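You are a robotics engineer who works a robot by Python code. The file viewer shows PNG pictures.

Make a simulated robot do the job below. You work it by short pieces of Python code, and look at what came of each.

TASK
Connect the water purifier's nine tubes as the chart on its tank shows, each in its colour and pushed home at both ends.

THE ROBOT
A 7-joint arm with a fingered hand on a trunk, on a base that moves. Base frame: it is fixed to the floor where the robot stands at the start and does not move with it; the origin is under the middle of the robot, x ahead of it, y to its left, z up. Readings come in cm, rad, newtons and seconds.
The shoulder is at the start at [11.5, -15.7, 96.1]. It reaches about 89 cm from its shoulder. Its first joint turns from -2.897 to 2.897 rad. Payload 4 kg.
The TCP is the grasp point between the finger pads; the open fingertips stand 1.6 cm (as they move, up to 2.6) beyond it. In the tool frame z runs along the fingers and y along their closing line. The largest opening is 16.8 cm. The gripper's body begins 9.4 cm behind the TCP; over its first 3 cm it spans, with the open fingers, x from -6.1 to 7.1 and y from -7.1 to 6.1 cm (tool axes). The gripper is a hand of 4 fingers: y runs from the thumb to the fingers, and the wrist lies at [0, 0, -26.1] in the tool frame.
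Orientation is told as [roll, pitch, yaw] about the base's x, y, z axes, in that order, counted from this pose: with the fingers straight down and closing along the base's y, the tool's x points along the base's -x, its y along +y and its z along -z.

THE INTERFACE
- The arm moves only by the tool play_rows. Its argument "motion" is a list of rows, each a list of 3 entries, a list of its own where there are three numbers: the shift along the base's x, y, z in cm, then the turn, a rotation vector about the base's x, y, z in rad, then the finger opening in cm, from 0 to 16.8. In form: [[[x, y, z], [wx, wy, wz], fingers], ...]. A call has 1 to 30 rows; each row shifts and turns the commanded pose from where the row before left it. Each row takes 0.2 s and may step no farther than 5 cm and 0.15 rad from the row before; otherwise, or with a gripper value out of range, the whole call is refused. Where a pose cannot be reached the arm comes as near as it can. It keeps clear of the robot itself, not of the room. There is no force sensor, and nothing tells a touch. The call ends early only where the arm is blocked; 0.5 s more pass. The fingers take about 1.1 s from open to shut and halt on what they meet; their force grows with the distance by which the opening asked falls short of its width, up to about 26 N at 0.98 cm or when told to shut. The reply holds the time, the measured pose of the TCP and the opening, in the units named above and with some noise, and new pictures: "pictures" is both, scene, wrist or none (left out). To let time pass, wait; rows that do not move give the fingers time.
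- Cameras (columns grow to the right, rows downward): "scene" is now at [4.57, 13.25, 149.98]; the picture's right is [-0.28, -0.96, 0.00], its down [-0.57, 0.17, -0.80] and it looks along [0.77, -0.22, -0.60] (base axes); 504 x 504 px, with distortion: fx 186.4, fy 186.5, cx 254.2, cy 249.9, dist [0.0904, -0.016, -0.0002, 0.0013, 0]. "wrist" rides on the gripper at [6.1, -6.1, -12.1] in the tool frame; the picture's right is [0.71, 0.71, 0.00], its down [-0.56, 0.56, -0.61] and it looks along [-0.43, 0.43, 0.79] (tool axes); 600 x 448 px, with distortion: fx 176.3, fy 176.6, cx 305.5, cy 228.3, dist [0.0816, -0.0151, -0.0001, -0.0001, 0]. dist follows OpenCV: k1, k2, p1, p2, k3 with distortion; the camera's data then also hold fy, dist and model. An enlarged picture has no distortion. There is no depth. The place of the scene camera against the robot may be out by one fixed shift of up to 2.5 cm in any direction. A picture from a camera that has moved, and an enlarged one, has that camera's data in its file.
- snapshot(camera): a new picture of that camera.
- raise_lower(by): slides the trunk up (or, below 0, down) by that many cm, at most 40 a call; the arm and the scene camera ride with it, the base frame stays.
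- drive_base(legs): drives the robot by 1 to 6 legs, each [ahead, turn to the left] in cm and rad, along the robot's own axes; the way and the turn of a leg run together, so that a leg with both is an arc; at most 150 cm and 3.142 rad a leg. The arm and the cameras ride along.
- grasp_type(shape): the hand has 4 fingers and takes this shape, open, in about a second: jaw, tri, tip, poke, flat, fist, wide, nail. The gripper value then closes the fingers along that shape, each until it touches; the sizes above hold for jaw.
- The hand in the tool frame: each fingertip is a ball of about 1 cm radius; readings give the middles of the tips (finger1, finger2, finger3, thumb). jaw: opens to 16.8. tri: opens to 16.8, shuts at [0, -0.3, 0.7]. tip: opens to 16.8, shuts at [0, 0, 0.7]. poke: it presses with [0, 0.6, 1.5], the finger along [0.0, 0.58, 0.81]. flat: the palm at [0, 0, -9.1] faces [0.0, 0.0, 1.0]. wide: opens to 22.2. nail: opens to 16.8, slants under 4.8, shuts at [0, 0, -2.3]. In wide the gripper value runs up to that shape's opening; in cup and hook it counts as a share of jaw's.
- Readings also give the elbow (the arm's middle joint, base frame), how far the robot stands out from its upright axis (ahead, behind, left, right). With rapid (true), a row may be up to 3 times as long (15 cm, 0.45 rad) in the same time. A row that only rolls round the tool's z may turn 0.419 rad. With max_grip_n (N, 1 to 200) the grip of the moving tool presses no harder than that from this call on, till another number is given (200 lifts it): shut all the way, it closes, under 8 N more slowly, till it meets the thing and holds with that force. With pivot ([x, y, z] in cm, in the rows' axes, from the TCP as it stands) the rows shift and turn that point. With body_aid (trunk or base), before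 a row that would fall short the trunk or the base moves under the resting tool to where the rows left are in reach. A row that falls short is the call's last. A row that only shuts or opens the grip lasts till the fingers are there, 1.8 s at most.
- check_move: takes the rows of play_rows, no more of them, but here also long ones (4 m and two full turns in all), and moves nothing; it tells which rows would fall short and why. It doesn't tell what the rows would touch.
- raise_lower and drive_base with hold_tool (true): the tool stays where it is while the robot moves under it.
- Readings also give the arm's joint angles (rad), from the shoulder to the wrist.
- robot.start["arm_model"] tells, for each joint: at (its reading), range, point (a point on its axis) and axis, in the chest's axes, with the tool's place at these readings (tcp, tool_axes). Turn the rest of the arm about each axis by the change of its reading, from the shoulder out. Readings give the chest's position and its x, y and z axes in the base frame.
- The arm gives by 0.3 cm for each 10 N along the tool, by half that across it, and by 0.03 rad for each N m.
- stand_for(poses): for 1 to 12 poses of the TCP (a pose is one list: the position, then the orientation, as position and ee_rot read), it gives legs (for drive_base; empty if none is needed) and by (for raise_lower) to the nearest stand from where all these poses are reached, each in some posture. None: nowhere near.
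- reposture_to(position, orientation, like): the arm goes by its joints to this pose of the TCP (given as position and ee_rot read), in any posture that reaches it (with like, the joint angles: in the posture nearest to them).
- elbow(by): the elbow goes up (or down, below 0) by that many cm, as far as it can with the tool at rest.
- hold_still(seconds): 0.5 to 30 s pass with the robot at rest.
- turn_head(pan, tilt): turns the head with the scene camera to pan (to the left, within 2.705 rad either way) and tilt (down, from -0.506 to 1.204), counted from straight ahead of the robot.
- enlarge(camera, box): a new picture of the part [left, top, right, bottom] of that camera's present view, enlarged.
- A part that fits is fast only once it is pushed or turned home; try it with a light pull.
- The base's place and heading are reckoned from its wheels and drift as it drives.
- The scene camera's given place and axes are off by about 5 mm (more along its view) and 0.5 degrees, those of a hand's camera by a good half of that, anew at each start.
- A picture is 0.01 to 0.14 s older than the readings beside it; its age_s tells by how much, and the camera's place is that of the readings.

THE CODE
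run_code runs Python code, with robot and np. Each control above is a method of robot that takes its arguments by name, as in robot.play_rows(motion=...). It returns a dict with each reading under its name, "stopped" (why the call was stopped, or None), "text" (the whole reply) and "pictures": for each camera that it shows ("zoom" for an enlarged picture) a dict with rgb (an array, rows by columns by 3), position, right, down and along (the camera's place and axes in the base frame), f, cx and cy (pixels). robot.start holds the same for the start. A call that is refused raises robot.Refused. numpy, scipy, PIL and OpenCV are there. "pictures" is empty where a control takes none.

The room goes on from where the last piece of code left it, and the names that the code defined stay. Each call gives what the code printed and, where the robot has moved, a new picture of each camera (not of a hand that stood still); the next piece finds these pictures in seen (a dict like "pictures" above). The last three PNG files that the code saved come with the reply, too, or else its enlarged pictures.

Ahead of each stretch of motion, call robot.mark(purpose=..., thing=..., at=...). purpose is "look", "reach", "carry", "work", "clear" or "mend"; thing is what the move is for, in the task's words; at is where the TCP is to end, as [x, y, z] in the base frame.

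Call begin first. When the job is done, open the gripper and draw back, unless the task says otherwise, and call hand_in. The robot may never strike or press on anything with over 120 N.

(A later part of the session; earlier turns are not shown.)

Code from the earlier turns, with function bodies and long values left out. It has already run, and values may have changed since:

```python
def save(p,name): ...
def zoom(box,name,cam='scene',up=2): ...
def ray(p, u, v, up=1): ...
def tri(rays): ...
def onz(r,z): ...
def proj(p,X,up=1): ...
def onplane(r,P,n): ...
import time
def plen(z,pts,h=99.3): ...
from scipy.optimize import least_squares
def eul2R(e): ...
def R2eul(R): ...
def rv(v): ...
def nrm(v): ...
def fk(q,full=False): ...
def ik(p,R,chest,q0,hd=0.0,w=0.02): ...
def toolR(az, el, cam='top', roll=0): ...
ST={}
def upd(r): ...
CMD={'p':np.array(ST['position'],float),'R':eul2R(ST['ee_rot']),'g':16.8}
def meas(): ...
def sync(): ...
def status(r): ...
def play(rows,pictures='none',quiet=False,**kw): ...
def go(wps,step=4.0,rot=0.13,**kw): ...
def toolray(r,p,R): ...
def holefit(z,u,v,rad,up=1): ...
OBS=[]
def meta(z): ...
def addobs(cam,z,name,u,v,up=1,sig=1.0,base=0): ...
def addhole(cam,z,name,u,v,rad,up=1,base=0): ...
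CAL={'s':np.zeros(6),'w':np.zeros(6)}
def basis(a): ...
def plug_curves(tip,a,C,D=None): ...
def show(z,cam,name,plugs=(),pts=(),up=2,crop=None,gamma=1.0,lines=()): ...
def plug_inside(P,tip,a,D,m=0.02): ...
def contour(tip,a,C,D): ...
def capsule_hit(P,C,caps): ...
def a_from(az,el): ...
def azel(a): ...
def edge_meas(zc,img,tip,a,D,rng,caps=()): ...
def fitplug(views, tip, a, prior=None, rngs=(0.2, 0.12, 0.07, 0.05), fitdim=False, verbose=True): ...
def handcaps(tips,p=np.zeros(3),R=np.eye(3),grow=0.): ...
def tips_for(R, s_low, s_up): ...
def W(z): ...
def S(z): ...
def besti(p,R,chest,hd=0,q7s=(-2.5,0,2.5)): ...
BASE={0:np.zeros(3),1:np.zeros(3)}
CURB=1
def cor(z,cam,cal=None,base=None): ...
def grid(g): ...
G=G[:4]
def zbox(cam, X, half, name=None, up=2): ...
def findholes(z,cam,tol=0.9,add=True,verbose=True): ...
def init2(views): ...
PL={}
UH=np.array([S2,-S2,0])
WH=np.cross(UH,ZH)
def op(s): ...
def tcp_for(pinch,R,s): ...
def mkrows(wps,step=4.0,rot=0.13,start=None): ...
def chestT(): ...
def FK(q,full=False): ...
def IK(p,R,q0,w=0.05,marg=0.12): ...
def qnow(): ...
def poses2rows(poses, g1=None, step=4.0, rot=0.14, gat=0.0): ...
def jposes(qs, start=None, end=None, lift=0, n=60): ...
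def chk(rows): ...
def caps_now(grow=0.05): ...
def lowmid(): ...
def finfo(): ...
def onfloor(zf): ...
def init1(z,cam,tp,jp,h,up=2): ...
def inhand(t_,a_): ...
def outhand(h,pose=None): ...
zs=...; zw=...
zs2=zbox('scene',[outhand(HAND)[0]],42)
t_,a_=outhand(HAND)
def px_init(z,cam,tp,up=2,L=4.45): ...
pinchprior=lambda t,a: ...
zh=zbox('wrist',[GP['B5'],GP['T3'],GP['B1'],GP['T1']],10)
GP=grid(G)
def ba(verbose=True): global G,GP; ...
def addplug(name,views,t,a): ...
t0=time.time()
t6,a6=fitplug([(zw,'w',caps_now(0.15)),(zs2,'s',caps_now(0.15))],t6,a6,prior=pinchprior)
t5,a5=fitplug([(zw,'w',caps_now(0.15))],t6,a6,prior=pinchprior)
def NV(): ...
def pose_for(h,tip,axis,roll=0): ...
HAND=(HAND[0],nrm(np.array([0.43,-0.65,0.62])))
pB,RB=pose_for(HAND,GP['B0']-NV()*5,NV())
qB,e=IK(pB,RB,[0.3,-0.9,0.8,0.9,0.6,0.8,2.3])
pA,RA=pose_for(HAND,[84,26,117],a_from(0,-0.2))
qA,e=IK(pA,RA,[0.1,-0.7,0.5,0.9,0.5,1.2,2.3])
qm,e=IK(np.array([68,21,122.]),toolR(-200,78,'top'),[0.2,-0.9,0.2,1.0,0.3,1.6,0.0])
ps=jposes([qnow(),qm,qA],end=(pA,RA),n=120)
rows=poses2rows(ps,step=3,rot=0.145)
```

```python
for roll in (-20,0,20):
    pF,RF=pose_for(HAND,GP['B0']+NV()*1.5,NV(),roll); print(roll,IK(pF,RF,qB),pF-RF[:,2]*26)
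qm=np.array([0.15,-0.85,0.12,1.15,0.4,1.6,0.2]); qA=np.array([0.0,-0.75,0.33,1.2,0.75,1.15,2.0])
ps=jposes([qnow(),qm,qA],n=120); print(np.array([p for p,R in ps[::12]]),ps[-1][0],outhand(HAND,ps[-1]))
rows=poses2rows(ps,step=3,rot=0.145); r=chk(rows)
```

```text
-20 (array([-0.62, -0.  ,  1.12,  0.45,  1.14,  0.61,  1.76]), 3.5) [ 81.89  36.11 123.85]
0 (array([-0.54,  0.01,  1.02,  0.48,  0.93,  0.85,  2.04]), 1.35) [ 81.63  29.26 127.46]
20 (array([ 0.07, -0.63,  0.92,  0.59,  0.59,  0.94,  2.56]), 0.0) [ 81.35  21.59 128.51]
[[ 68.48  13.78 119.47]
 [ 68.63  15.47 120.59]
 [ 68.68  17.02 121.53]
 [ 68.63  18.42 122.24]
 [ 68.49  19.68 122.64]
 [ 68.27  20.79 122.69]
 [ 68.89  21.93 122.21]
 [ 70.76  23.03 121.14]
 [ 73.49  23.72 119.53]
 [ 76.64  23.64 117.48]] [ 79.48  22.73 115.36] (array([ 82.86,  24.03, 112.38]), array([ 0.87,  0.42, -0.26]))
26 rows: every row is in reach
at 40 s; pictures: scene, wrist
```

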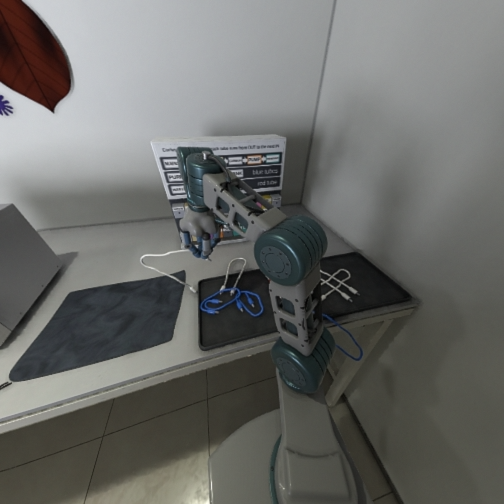

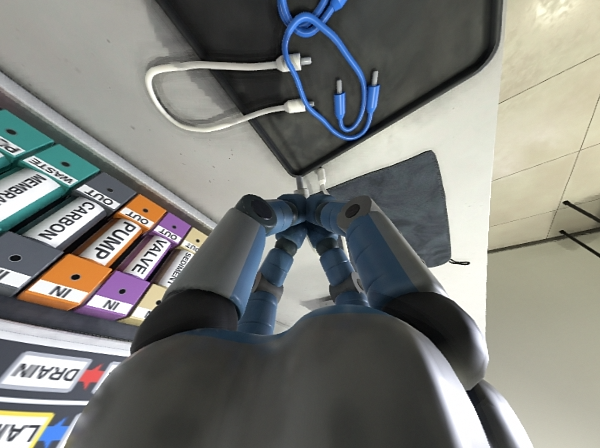

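```python
qA=np.array([0.05,-0.8,0.36,1.2,0.75,1.1,2.3])
ps=jposes([qnow(),qm,qA],n=120); rows=poses2rows(ps,step=3,rot=0.145); r=chk(rows)
robot.mark(purpose='carry',thing='white tube',at=ps[-1][0].tolist())
r=play(rows); finfo()
def look_hand(n1='a.png',n2='b.png',half=48):
    global zw,zs
    zw=zbox('wrist',[outhand(HAND)[0]-outhand(HAND)[1]*0.8],half*.75,n1); zs=zbox('scene',[outhand(HAND)[0]],42,n2)
look_hand()
zh=zbox('wrist',[GP['B0'],GP['B4']],25); findholes(zh,'w')
zh=zbox('wrist',[GP['B5'],GP['B8']],15); findholes(zh,'w')
```

```text
28 rows: every row is in reach
t 48.5 stop None p [ 80.7   21.91 114.62] e [-0.343, 0.343, 2.345] g 0.0 q [ 0.21 -1.06  0.7   0.6   1.38  1.22  1.72] chest [ 13.96  -0.02 110.7 ]
   err [-0.01 -0.07  0.1 ] [ 0.01 -0.   -0.  ]
g 0.0 tips(u,w,z): upper [ 0.66 -0.74  0.79] [0.73 0.73 0.78] lower [-0.72 -0.68  0.92] [-0.74  0.72  0.82] lowmid [ 80.46  21.9  113.51]
w holes(dy,dz,dia) {'B0': (-0.19, -0.27, 0.69), 'B1': (-0.23, -0.27, 0.7), 'B2': (-0.28, -0.28, 0.69), 'B3': (-0.32, -0.28, 0.69), 'B4': (-0.36, -0.28, 0.67)}
w holes(dy,dz,dia) {'B4': (-0.38, -0.29, 0.68), 'B5': (-0.43, -0.3, 0.7)}
at 50 s; pictures: scene, wrist, a.png, b.png
```

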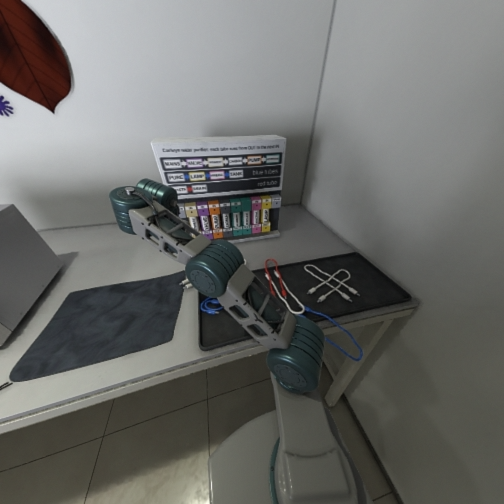

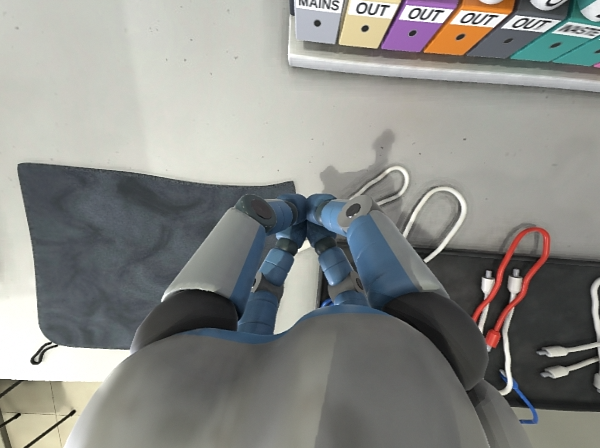

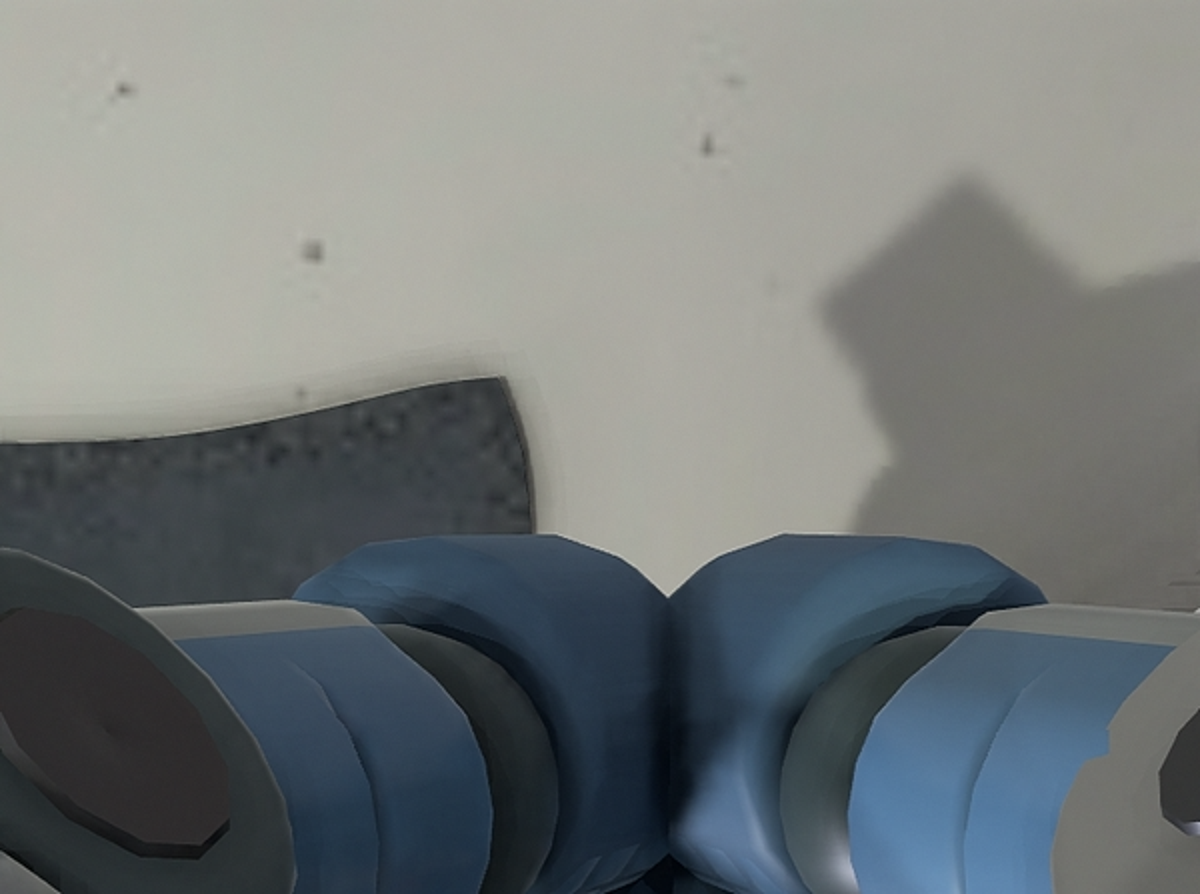

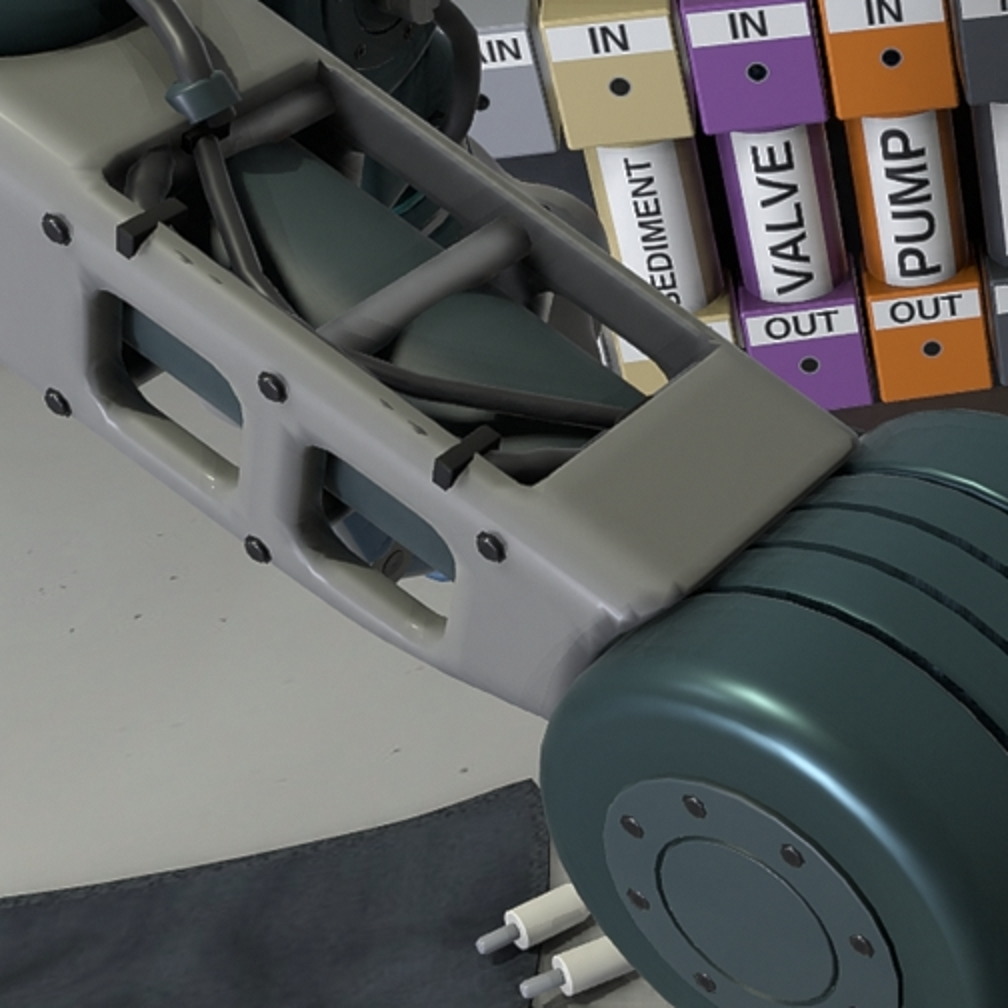

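```python
ba()
zs=zbox('scene',[[70,24,100]],42,'b.png')
zw=zbox('wrist',[[76,14,100],[88,10,100],[62,10,100]],30,'a.png')
```

```text
BA n 104 rms 0.24 s [-0.63 -1.56 -0.89] [0.1  0.05 0.29] w [-0.07 -0.06 -0.01] [ 0.17  0.03 -0.11] [0.06 0.1  0.18] 
 grid [100.269, 21.621, 106.245, -0.037] [0.07 0.09 0.2 ] bases {0: [0.013, 0.133, -0.002]}
at 53 s; pictures: b.png, a.png
```

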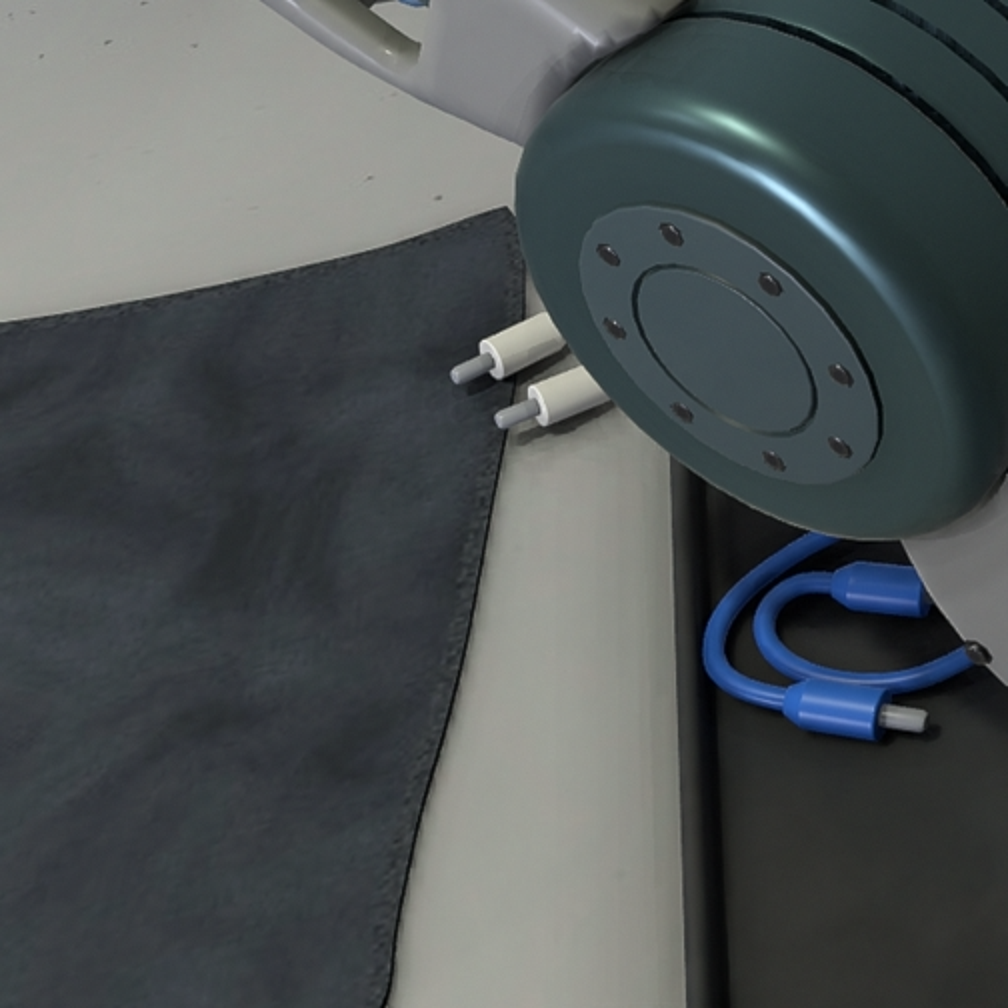

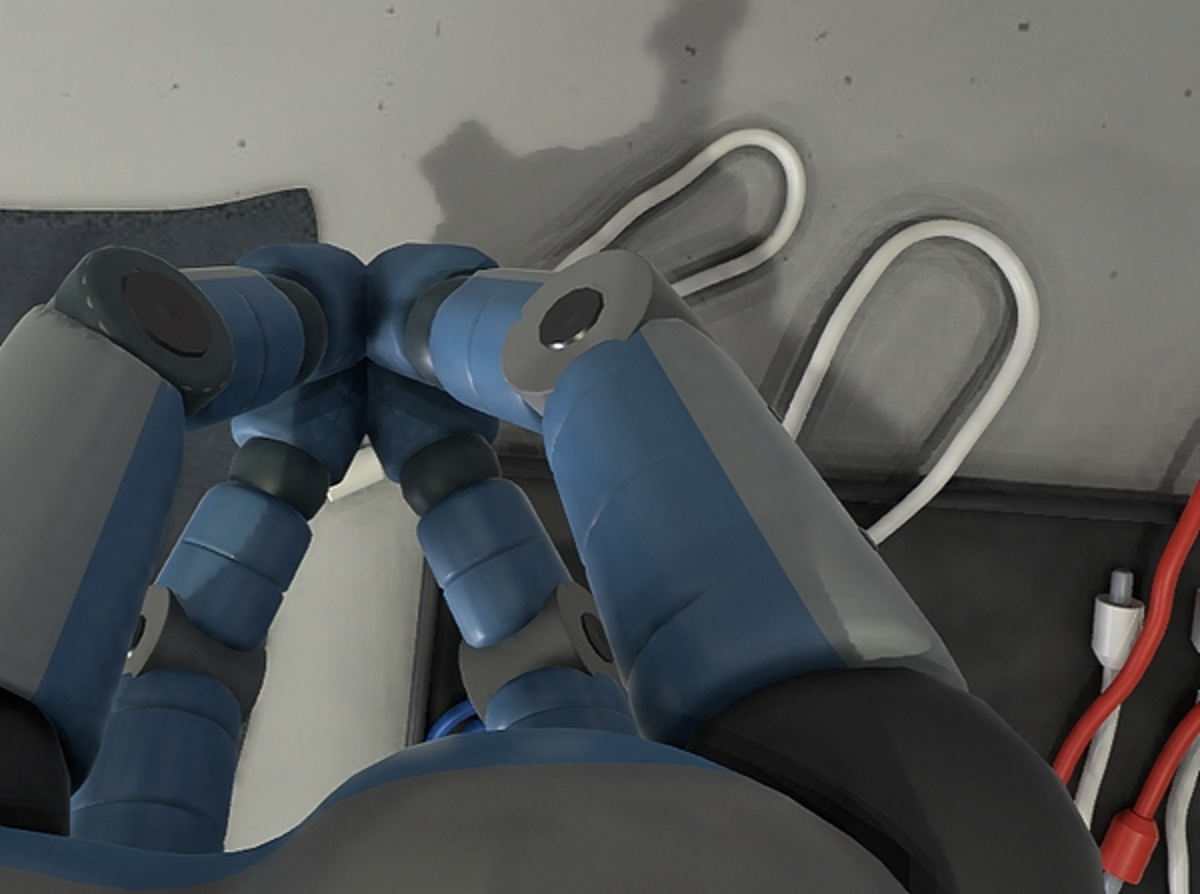

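```python
def hover_pose(plug,e,cam,back=3.3,s=1.95,h=3.0,floor=None):
    t,a=plug; az=np.degrees(azel(a)[0]); R=toolR(az,e,cam); pinch=t-a*back
    if floor is not None: pinch[2]=floor+0.98
    u=toolR(az,e,'top')@UH
    return pinch+u*s-R[:,2]*0.65+[0,0,h],R,pinch,u
FLOOR=99.6
for cam in ('left','bottom','right'):
    hov,Rp,pinch,u=hover_pose(PL['B1a'],90,cam,2.6,floor=FLOOR)
    for q7 in (2.8,1.4,-0.2):
        print(cam,IK(hov,Rp,[0.4,-1.0,0.2,1.7,0,1.3,q7]))
```

```text
left (array([-0.72,  0.7 , -0.05,  1.98, -0.  ,  1.21,  2.79]), 0.0)
left (array([-0.74,  0.72, -0.04,  1.97, -0.  ,  1.21,  2.78]), 0.0)
left (array([ 1.18, -1.67,  0.79,  0.79, -1.2 ,  1.57, -1.83]), 0.0)
bottom (array([ 0.53, -1.15,  0.12,  1.79, -0.  ,  1.24,  1.81]), 0.0)
bottom (array([ 0.44, -1.03,  0.07,  1.85, -0.  ,  1.22,  1.79]), 0.0)
bottom (array([ 0.22, -0.74, -0.04,  1.97, -0.  ,  1.21,  1.72]), 0.0)
right (array([ 0.6 , -1.23,  0.16,  1.74, -0.  ,  1.25,  0.25]), 0.0)
right (array([ 0.54, -1.16,  0.12,  1.78, -0.  ,  1.24,  0.24]), 0.0)
right (array([ 0.43, -1.03,  0.06,  1.85, -0.  ,  1.22,  0.21]), 0.0)
at 53 s; pictures: none, as the robot has not moved
```

```python
hov,Rp,pinch,uP=hover_pose(PL['B1a'],90,'bottom',2.6,floor=FLOOR,h=4)
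qh,e=IK(hov,Rp,[0.5,-1.1,0.1,1.8,0,1.24,1.8])
ps=jposes([qnow(),qh],end=(hov,Rp),lift=1); print(np.array([p for p,R in ps[::10]]))
rows=poses2rows(ps,op(1.95)); r=chk(rows)
if 'every' in r['text']:
    robot.mark(purpose='reach',thing='blue tube',at=(hov-[0,0,4]).tolist())
    r=play(rows); finfo()
    t,a=PL['B1a']
    zw=zbox('wrist',[t-a*2],60); zs=zbox('scene',[t-a*2],42)
    show(zw,'w','a.png',[PL['B1a'],PL['B1b']],pts=meas()[0]+np.array(r['fingertips'])@meas()[1].T);
    show(zs,'s','b.png',[PL['B1a'],PL['B1b']]);
```

```text
[[ 80.71  21.98 114.52]
 [ 80.64  20.4  114.79]
 [ 79.41  18.85 114.15]
 [ 76.94  17.21 112.61]
 [ 73.22  15.42 110.36]
 [ 68.26  13.42 107.69]]
9 rows: every row is in reach
t 57.4 stop None p [ 62.77  11.62 105.26] e [0.001, -0.002, -2.767] g 3.47 q [ 1.19 -1.96  0.69  0.89  0.91  1.57  1.05] chest [ 14.04   0.06 109.9 ]
   err [-0.05  0.17  0.03] [-0.  0.  0.]
g 3.47 tips(u,w,z): upper [ 1.92 -1.85  0.66] [1.88 1.98 0.76] lower [-1.94 -2.03  0.68] [-1.87  1.89  0.73] lowmid [ 62.07   9.84 104.56]
at 57 s; pictures: scene, wrist, a.png, b.png
```

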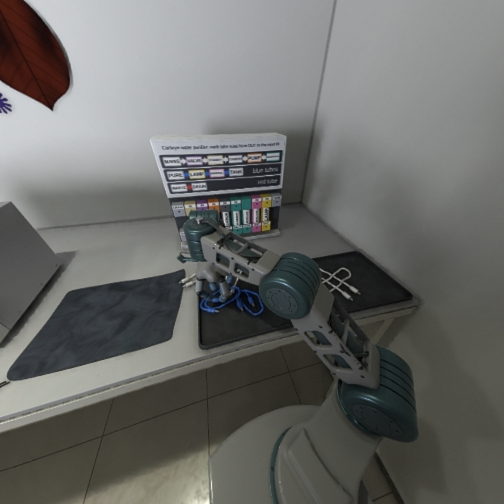

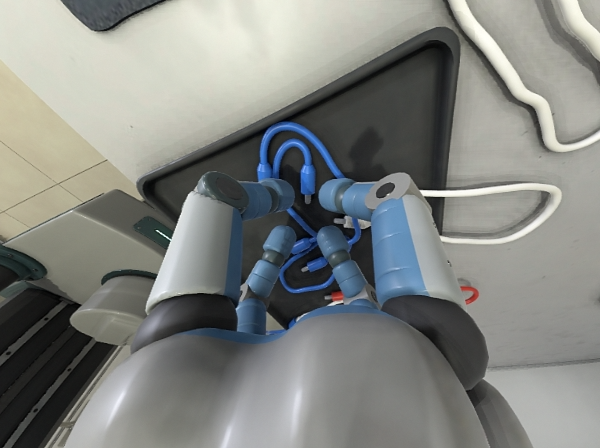

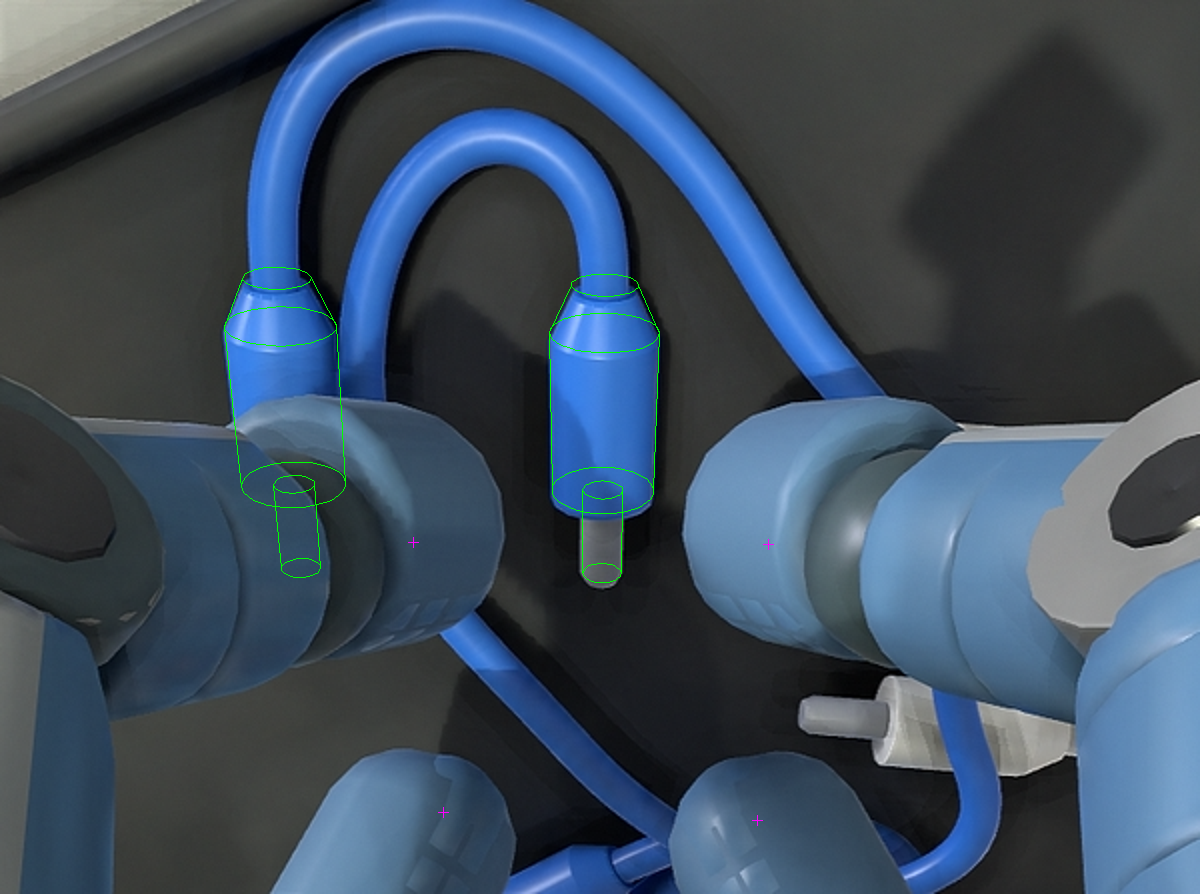

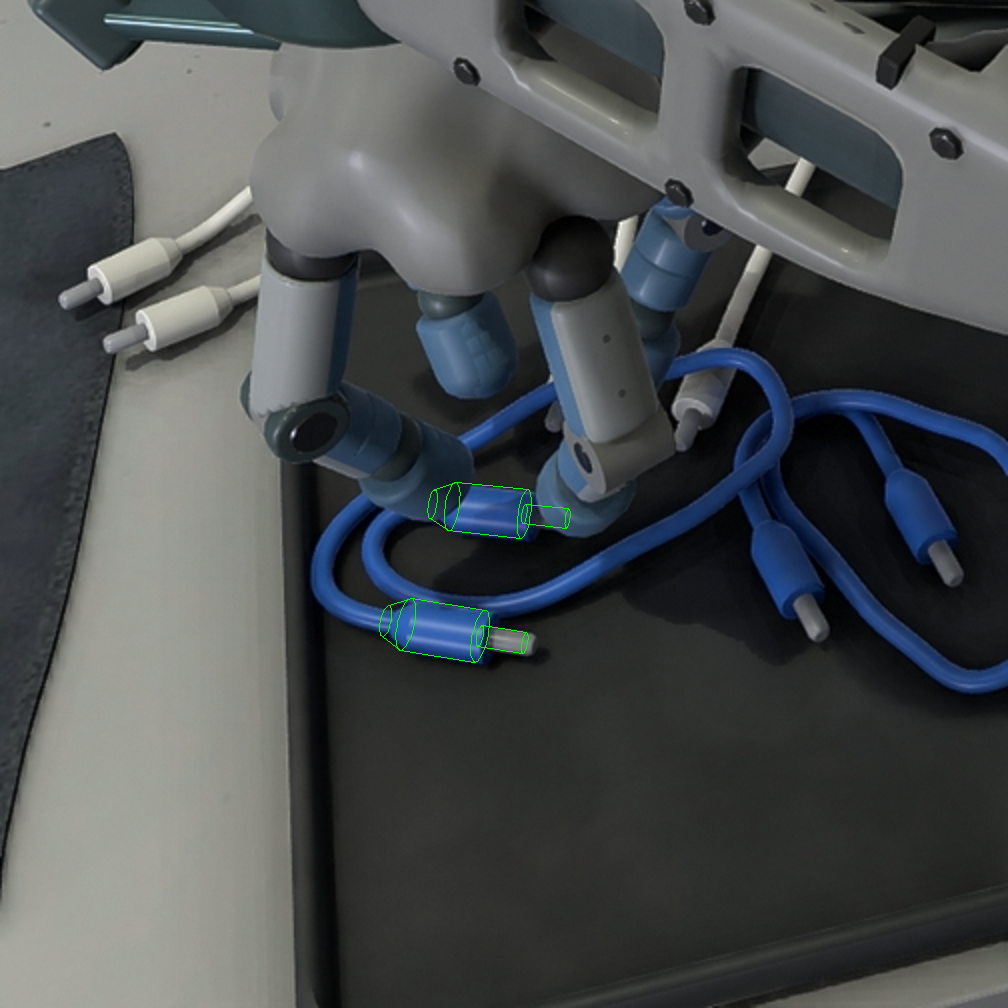

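```python
t,a=fitplug([(zw,'w',caps_now(0.15))],*PL['B1a'],prior=lambda t_,a_:[a_[2]/0.02])
tb_,ab_=fitplug([(zw,'w',caps_now(0.15)),(zs,'s',caps_now(0.15))],*PL['B1b'],prior=lambda t_,a_:[a_[2]/0.02])
def finfo():
    f=np.array(ST['fingertips']); uw=np.c_[f@UH,f@WH,f[:,2]]; p,R=meas(); print('g',ST['gripper_width'],'tips(u,w,z): cam side',uw[0],uw[3],'far side',uw[1],uw[2],'z world',(p+f@R.T)[:,2])
FLOOR=99.62
_,Rp2,pinch,uP=hover_pose((t,a),90,'bottom',2.6,floor=FLOOR)
def tcpP(pinch,R,u,s,zt=0.65): return pinch+u*s-R[:,2]*zt
off=CMD['p']-meas()[0]; print(off)
robot.mark(purpose='reach',thing='blue tube',at=tcpP(pinch,Rp2,uP,1.7).tolist())
r=go([(tcpP(pinch,Rp2,uP,1.8)+off*[1,1,0],Rp2,None,1.3)],max_grip_n=15); finfo()
r=go([(None,None,2.35),(None,None,None)]); finfo()
zw=zbox('wrist',[t-a*2],55); zs=zbox('scene',[t-a*2],42)
tipsW=lambda: meas()[0]+np.array(ST['fingertips'])@meas()[1].T
show(zw,'w','a.png',[(t,a)],pts=tipsW()); show(zs,'s','b.png',[(t,a)],pts=tipsW(),up=4,crop=[130,130,380,380]);
```

```text
fit tip [ 62.51  10.81 100.5 ] az,el [-113.8   -1.4] n [76] med 0.3 sd [0.01 0.03 0.05] [0.18 0.69] {}
fit tip [ 58.56  12.61 100.43] az,el [-117.2   -1.4] n [24, 80] med 0.62 sd [0.02 0.01 0.04] [0.45 0.86] {}
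[ 0.05 -0.17 -0.03]
t 58.7 stop None p [ 62.86  11.38 101.5 ] e [-0.002, -0.006, -2.767] g 3.48 q [ 1.36 -2.1   0.87  0.7   0.95  1.58  0.98] chest [ 14.     0.04 109.91]
   err [-0.02  0.    0.25] [-0.    0.01  0.01]
g 3.48 tips(u,w,z): cam side [ 1.92 -1.85  0.66] [1.88 1.98 0.76] far side [-1.94 -2.03  0.68] [-1.9   1.94  0.56] z world [100.82 100.81 100.96 100.75]
t 59.8 stop None p [ 62.61  11.3  101.55] e [-0.001, -0.01, -2.769] g 2.23 q [ 1.35 -2.09  0.86  0.71  0.95  1.58  0.98] chest [ 13.78  -0.   109.87]
   err [-0.27 -0.08  0.3 ] [-0.    0.01  0.  ]
g 2.23 tips(u,w,z): cam side [ 1.17 -1.23  0.61] [1.38 1.34 0.62] far side [-1.25 -1.28  0.47] [-1.69  1.7   0.63] z world [100.92 101.08 100.94 100.93]
at 60 s; pictures: scene, wrist, a.png, b.png
```

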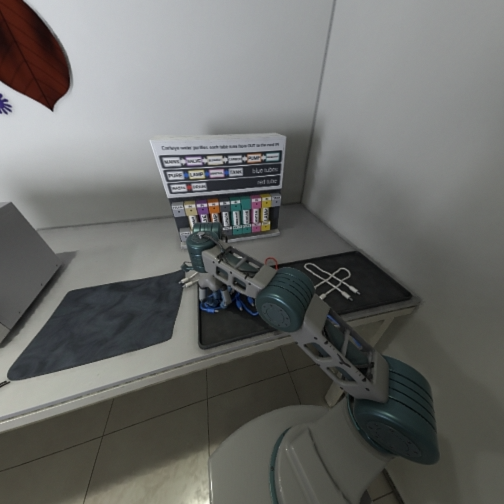

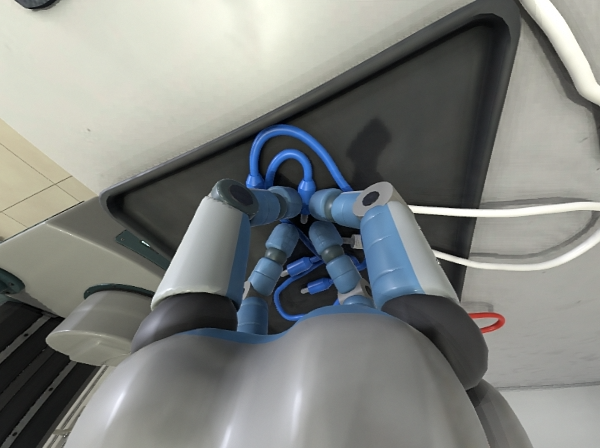

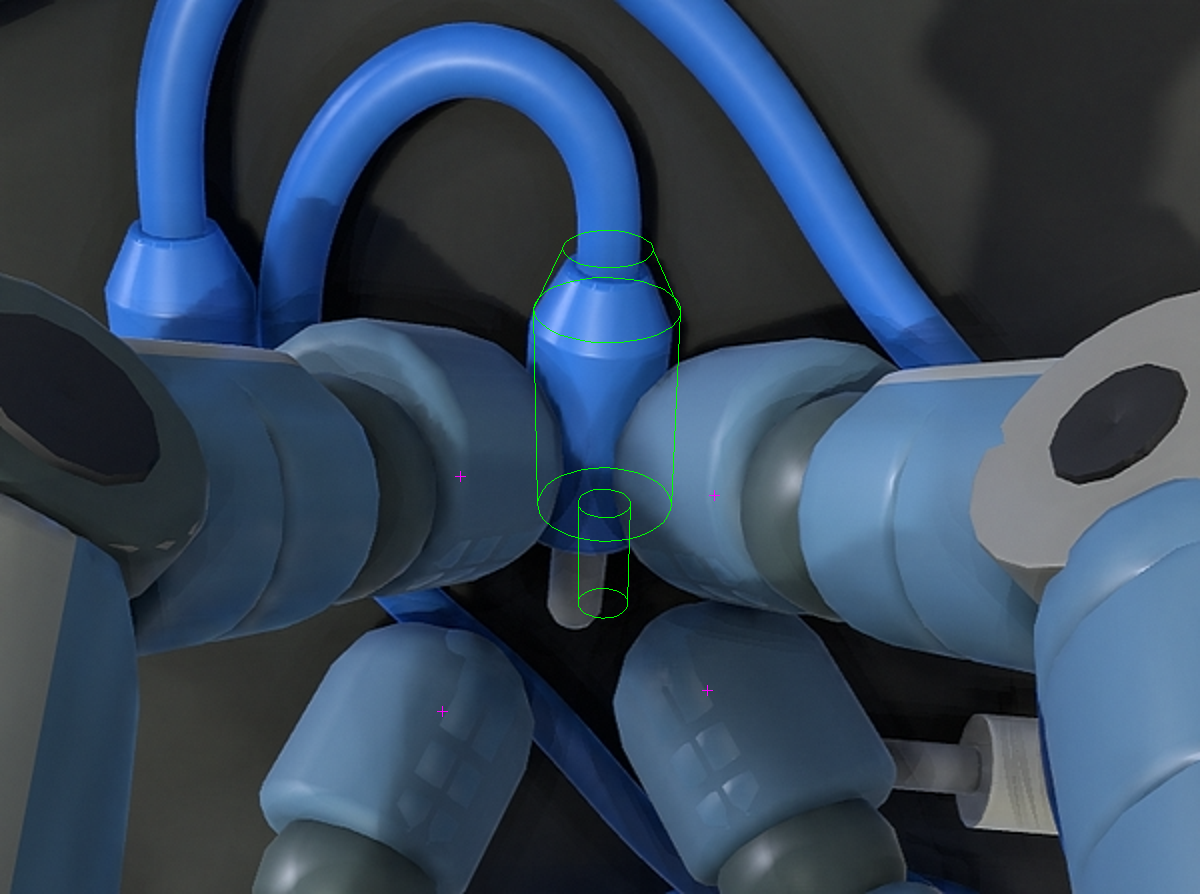

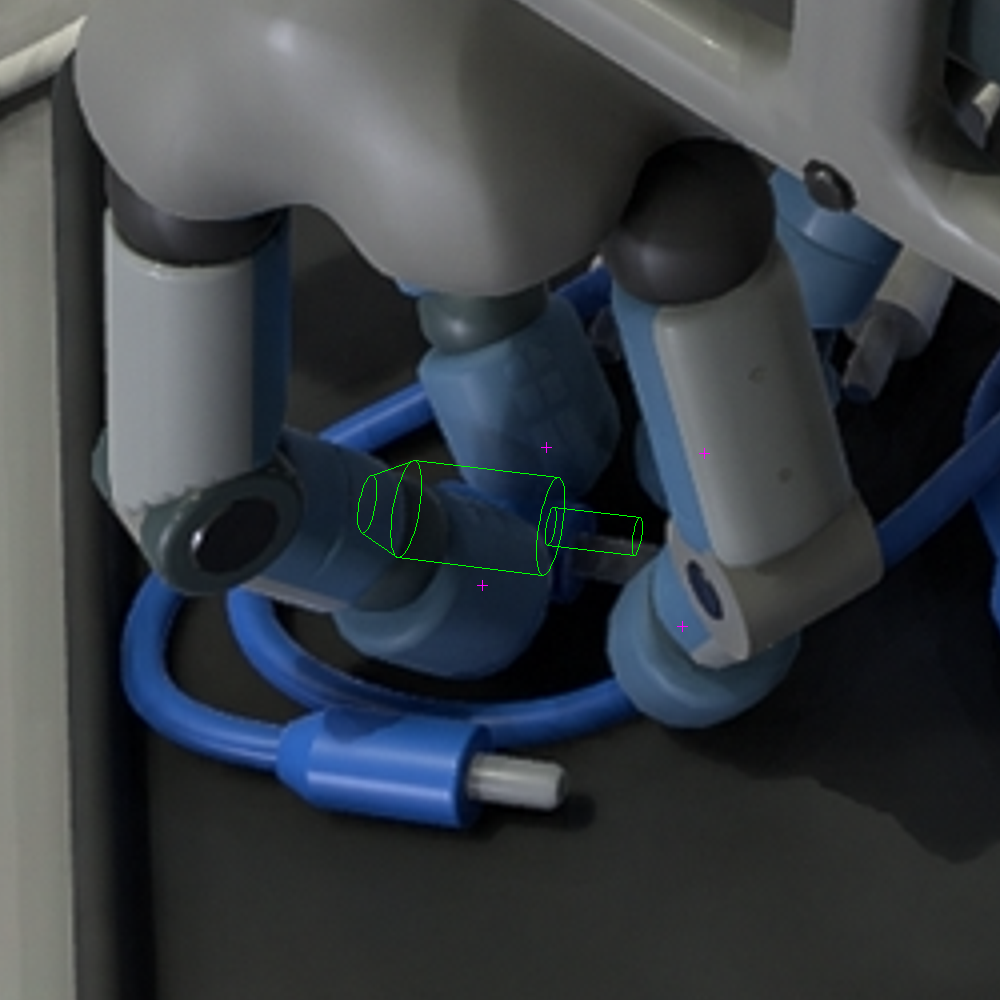

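```python
robot.mark(purpose='carry',thing='blue tube',at=(CMD['p']+[0,0,3]).tolist())
r=go([(CMD['p']+[0,0,3],None,None,1.0)]); finfo()
zw=zbox('wrist',[t-a*2+[0,0,3]],55); zs=zbox('scene',[t-a*2+[0,0,3]],42)
show(zw,'w','a.png',pts=tipsW()); show(zs,'s','b.png',pts=tipsW(),up=4,crop=[130,130,380,380]);
```

```text
t 61.0 stop None p [ 62.85  11.46 104.26] e [-0.002, -0.005, -2.765] g 2.32 q [ 1.24 -1.99  0.74  0.83  0.93  1.57  1.02] chest [ 13.92   0.03 109.81]
   err [-0.03  0.08  0.01] [0.   0.01 0.01]
g 2.32 tips(u,w,z): cam side [ 1.48 -1.53  0.65] [1.51 1.47 0.71] far side [-1.47 -1.48  0.72] [-1.46  1.47  0.62] z world [103.6  103.54 103.65 103.55]
at 61 s; pictures: scene, wrist, a.png, b.png
```

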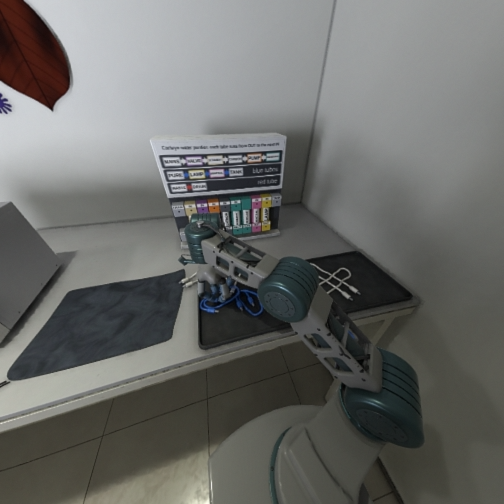

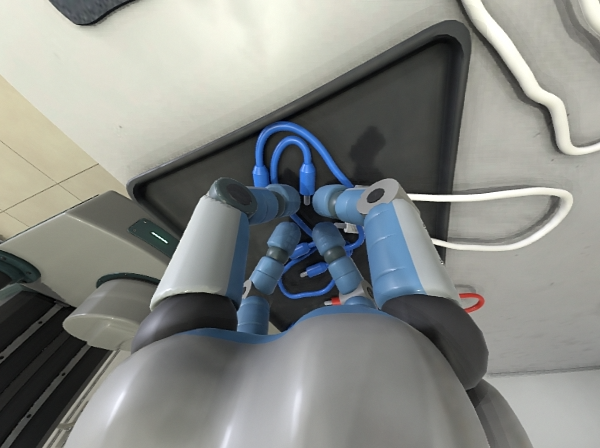

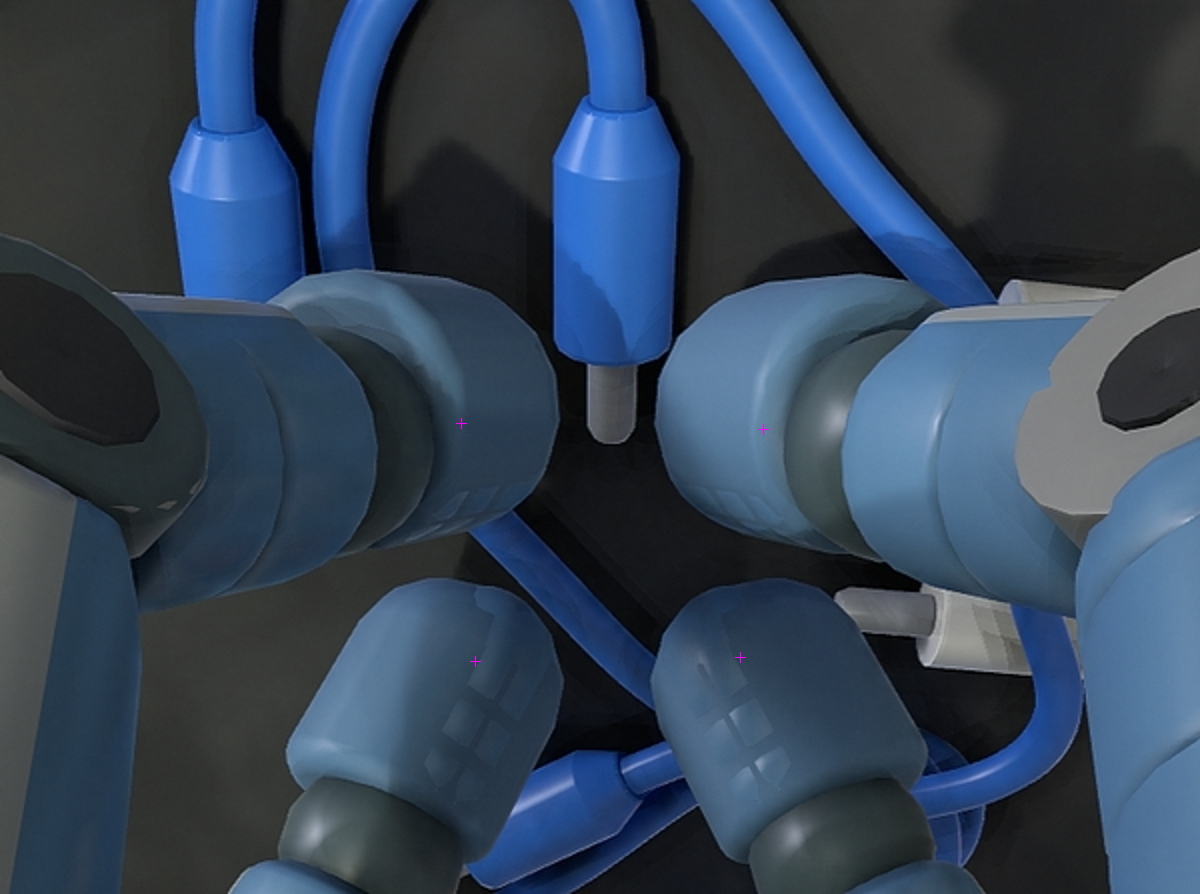

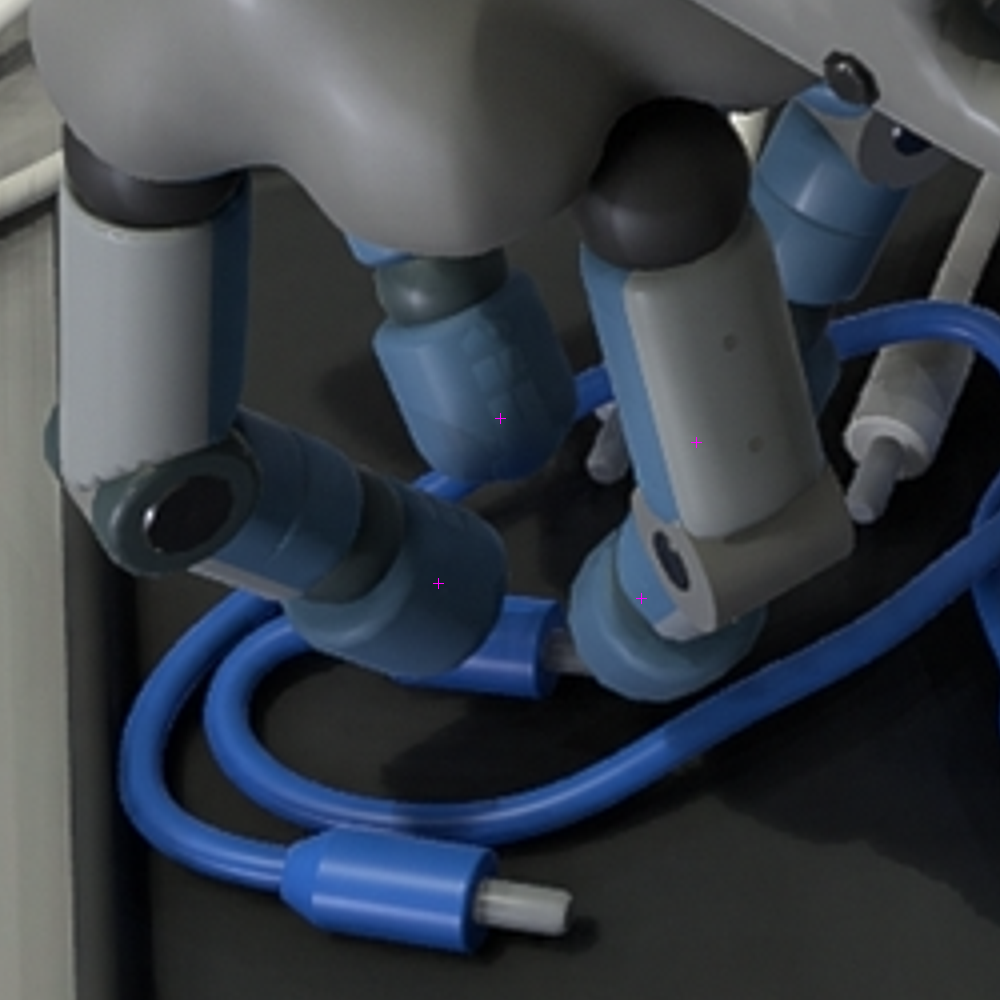

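```python
t,a=fitplug([(zw,'w',caps_now(0.15))],t,a,prior=lambda t_,a_:[a_[2]/0.02],rngs=(.4,.25,.12,.07))
KEEP={'B1a_h':zw,'B1a_s':zs}
for e_ in (75,70,65):
    hov,Rp,pinch,uP=hover_pose((t,a),e_,'bottom',2.6,floor=99.3,h=2.0,s=2.0)
    q,e=IK(hov,Rp,qnow()); q2,e2=IK(hov,Rp,[0.2,-0.7,0.3,1.6,-0.8,1.7,2.7]); print(e_,q,e,q2,e2)
    rows=mkrows([(hov,Rp,op(2.0)),(hov-[0,0,2.2],None,None,1)],rot=0.08); chk(rows)
```

```text
fit tip [ 62.68  11.03 100.33] az,el [-114.2   -1.2] n [73] med 0.41 sd [0.01 0.02 0.04] [0.18 0.6 ] {}
75 [ 0.41 -1.27  0.45  1.4   1.18  1.49  0.89] 0.0 [ 0.79 -1.37  0.67  1.02 -0.94  1.74  2.74] 0.0
7 rows: every row is in reach
70 [-0.01 -0.77  0.33  1.61  1.21  1.44  0.8 ] 0.0 [ 0.63 -1.23  0.64  1.09 -0.93  1.8   2.75] 0.0
8 rows: every row is in reach
65 [-0.56 -0.03  0.4   1.57  1.45  1.34  0.39] 0.12 [ 0.48 -1.08  0.62  1.16 -0.92  1.85  2.75] 0.0
9 rows: every row is in reach
at 61 s; pictures: scene, wrist
```

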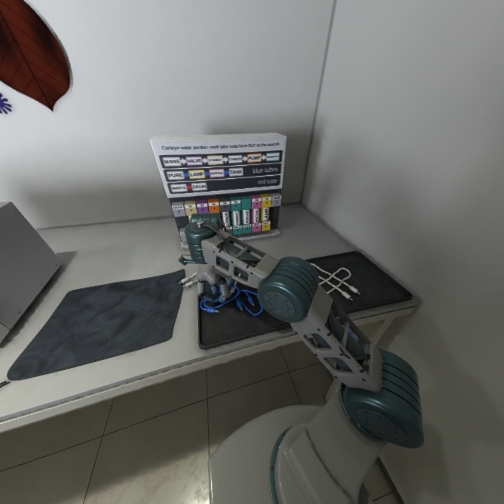

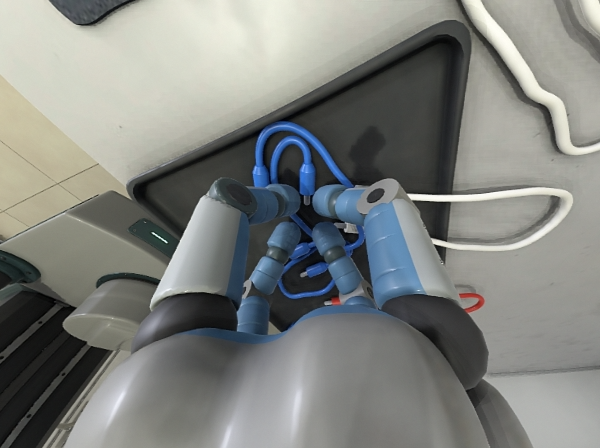

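```python
hov,Rp,pinch,uP=hover_pose((t,a),70,'bottom',2.7,floor=99.3,h=2.0,s=1.95)
robot.mark(purpose='mend',thing='blue tube',at=(hov-[0,0,2]).tolist())
r=go([(hov,Rp,op(1.95))],rot=0.08); finfo()
zw=zbox('wrist',[t-a*2],55); KEEP['B1a_h2']=zw
t1,a1=fitplug([(zw,'w',caps_now(0.15))],t,a,prior=lambda t_,a_:[a_[2]/0.02],rngs=(.4,.25,.12,.07))
show(zw,'w','a.png',[(t1,a1)],pts=tipsW());
off=CMD['p']-meas()[0]
for dz in (0.3,0.0,-0.25):
    r=go([(hov-[0,0,2-dz]+off*[1,1,0],None,None,1.0)]); finfo()
```

```text
t 62.5 stop None p [ 63.14  11.92 103.58] e [0.248, -0.248, -2.809] g 3.56 q [-0.01 -0.77  0.35  1.59  1.25  1.45  0.76] chest [ 13.92   0.   109.81]
   err [ 0.01 -0.1   0.02] [0.   0.01 0.  ]
g 3.56 tips(u,w,z): cam side [ 1.85 -1.94  0.76] [1.83 1.93 0.68] far side [-1.92 -1.96  0.73] [-2.02  1.94  0.59] z world [102.22 103.54 103.73 102.33]
code15:12: RuntimeWarning: invalid value encountered in sqrt
  for s in ss: P.append(tip-a*s+r*(c*v+sg*np.sqrt(1-c*c)*w)); T.append(a)
fit tip [ 62.77  11.12 100.36] az,el [-114.2   -1. ] n [70] med 0.4 sd [0.02 0.03 0.03] [0.15 0.42] {}
t 63.3 stop None p [ 63.06  12.2  101.93] e [0.253, -0.249, -2.811] g 3.56 q [ 0.16 -0.99  0.4   1.56  1.1   1.45  0.95] chest [ 13.92   0.03 109.81]
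   err [-0.06  0.08  0.07] [-0.  0. -0.]
g 3.56 tips(u,w,z): cam side [ 1.85 -1.94  0.76] [1.83 1.93 0.68] far side [-1.92 -1.96  0.73] [-2.02  1.94  0.59] z world [100.57 101.9  102.08 100.66]
t 64.1 stop None p [ 62.91  12.28 101.78] e [0.247, -0.241, -2.81] g 3.59 q [ 0.19 -1.02  0.39  1.58  1.    1.45  1.05] chest [ 13.93   0.04 109.89]
   err [-0.21  0.16  0.22] [ 0.01 -0.   -0.  ]
g 3.59 tips(u,w,z): cam side [ 1.87 -1.93  0.56] [1.84 1.82 0.58] far side [-1.92 -1.96  0.73] [-2.02  1.94  0.59] z world [100.62 101.74 101.91 100.62]
t 64.7 stop None p [ 62.9   12.3  101.75] e [0.245, -0.238, -2.814] g 3.59 q [ 0.21 -1.04  0.39  1.57  0.98  1.45  1.07] chest [ 13.86  -0.   109.9 ]
   err [-0.22  0.18  0.44] [ 0.01 -0.   -0.01]
g 3.59 tips(u,w,z): cam side [ 1.87 -1.93  0.56] [1.84 1.82 0.58] far side [-1.92 -1.96  0.73] [-2.02  1.94  0.59] z world [100.6  101.7  101.87 100.59]
at 65 s; pictures: scene, wrist, a.png
```

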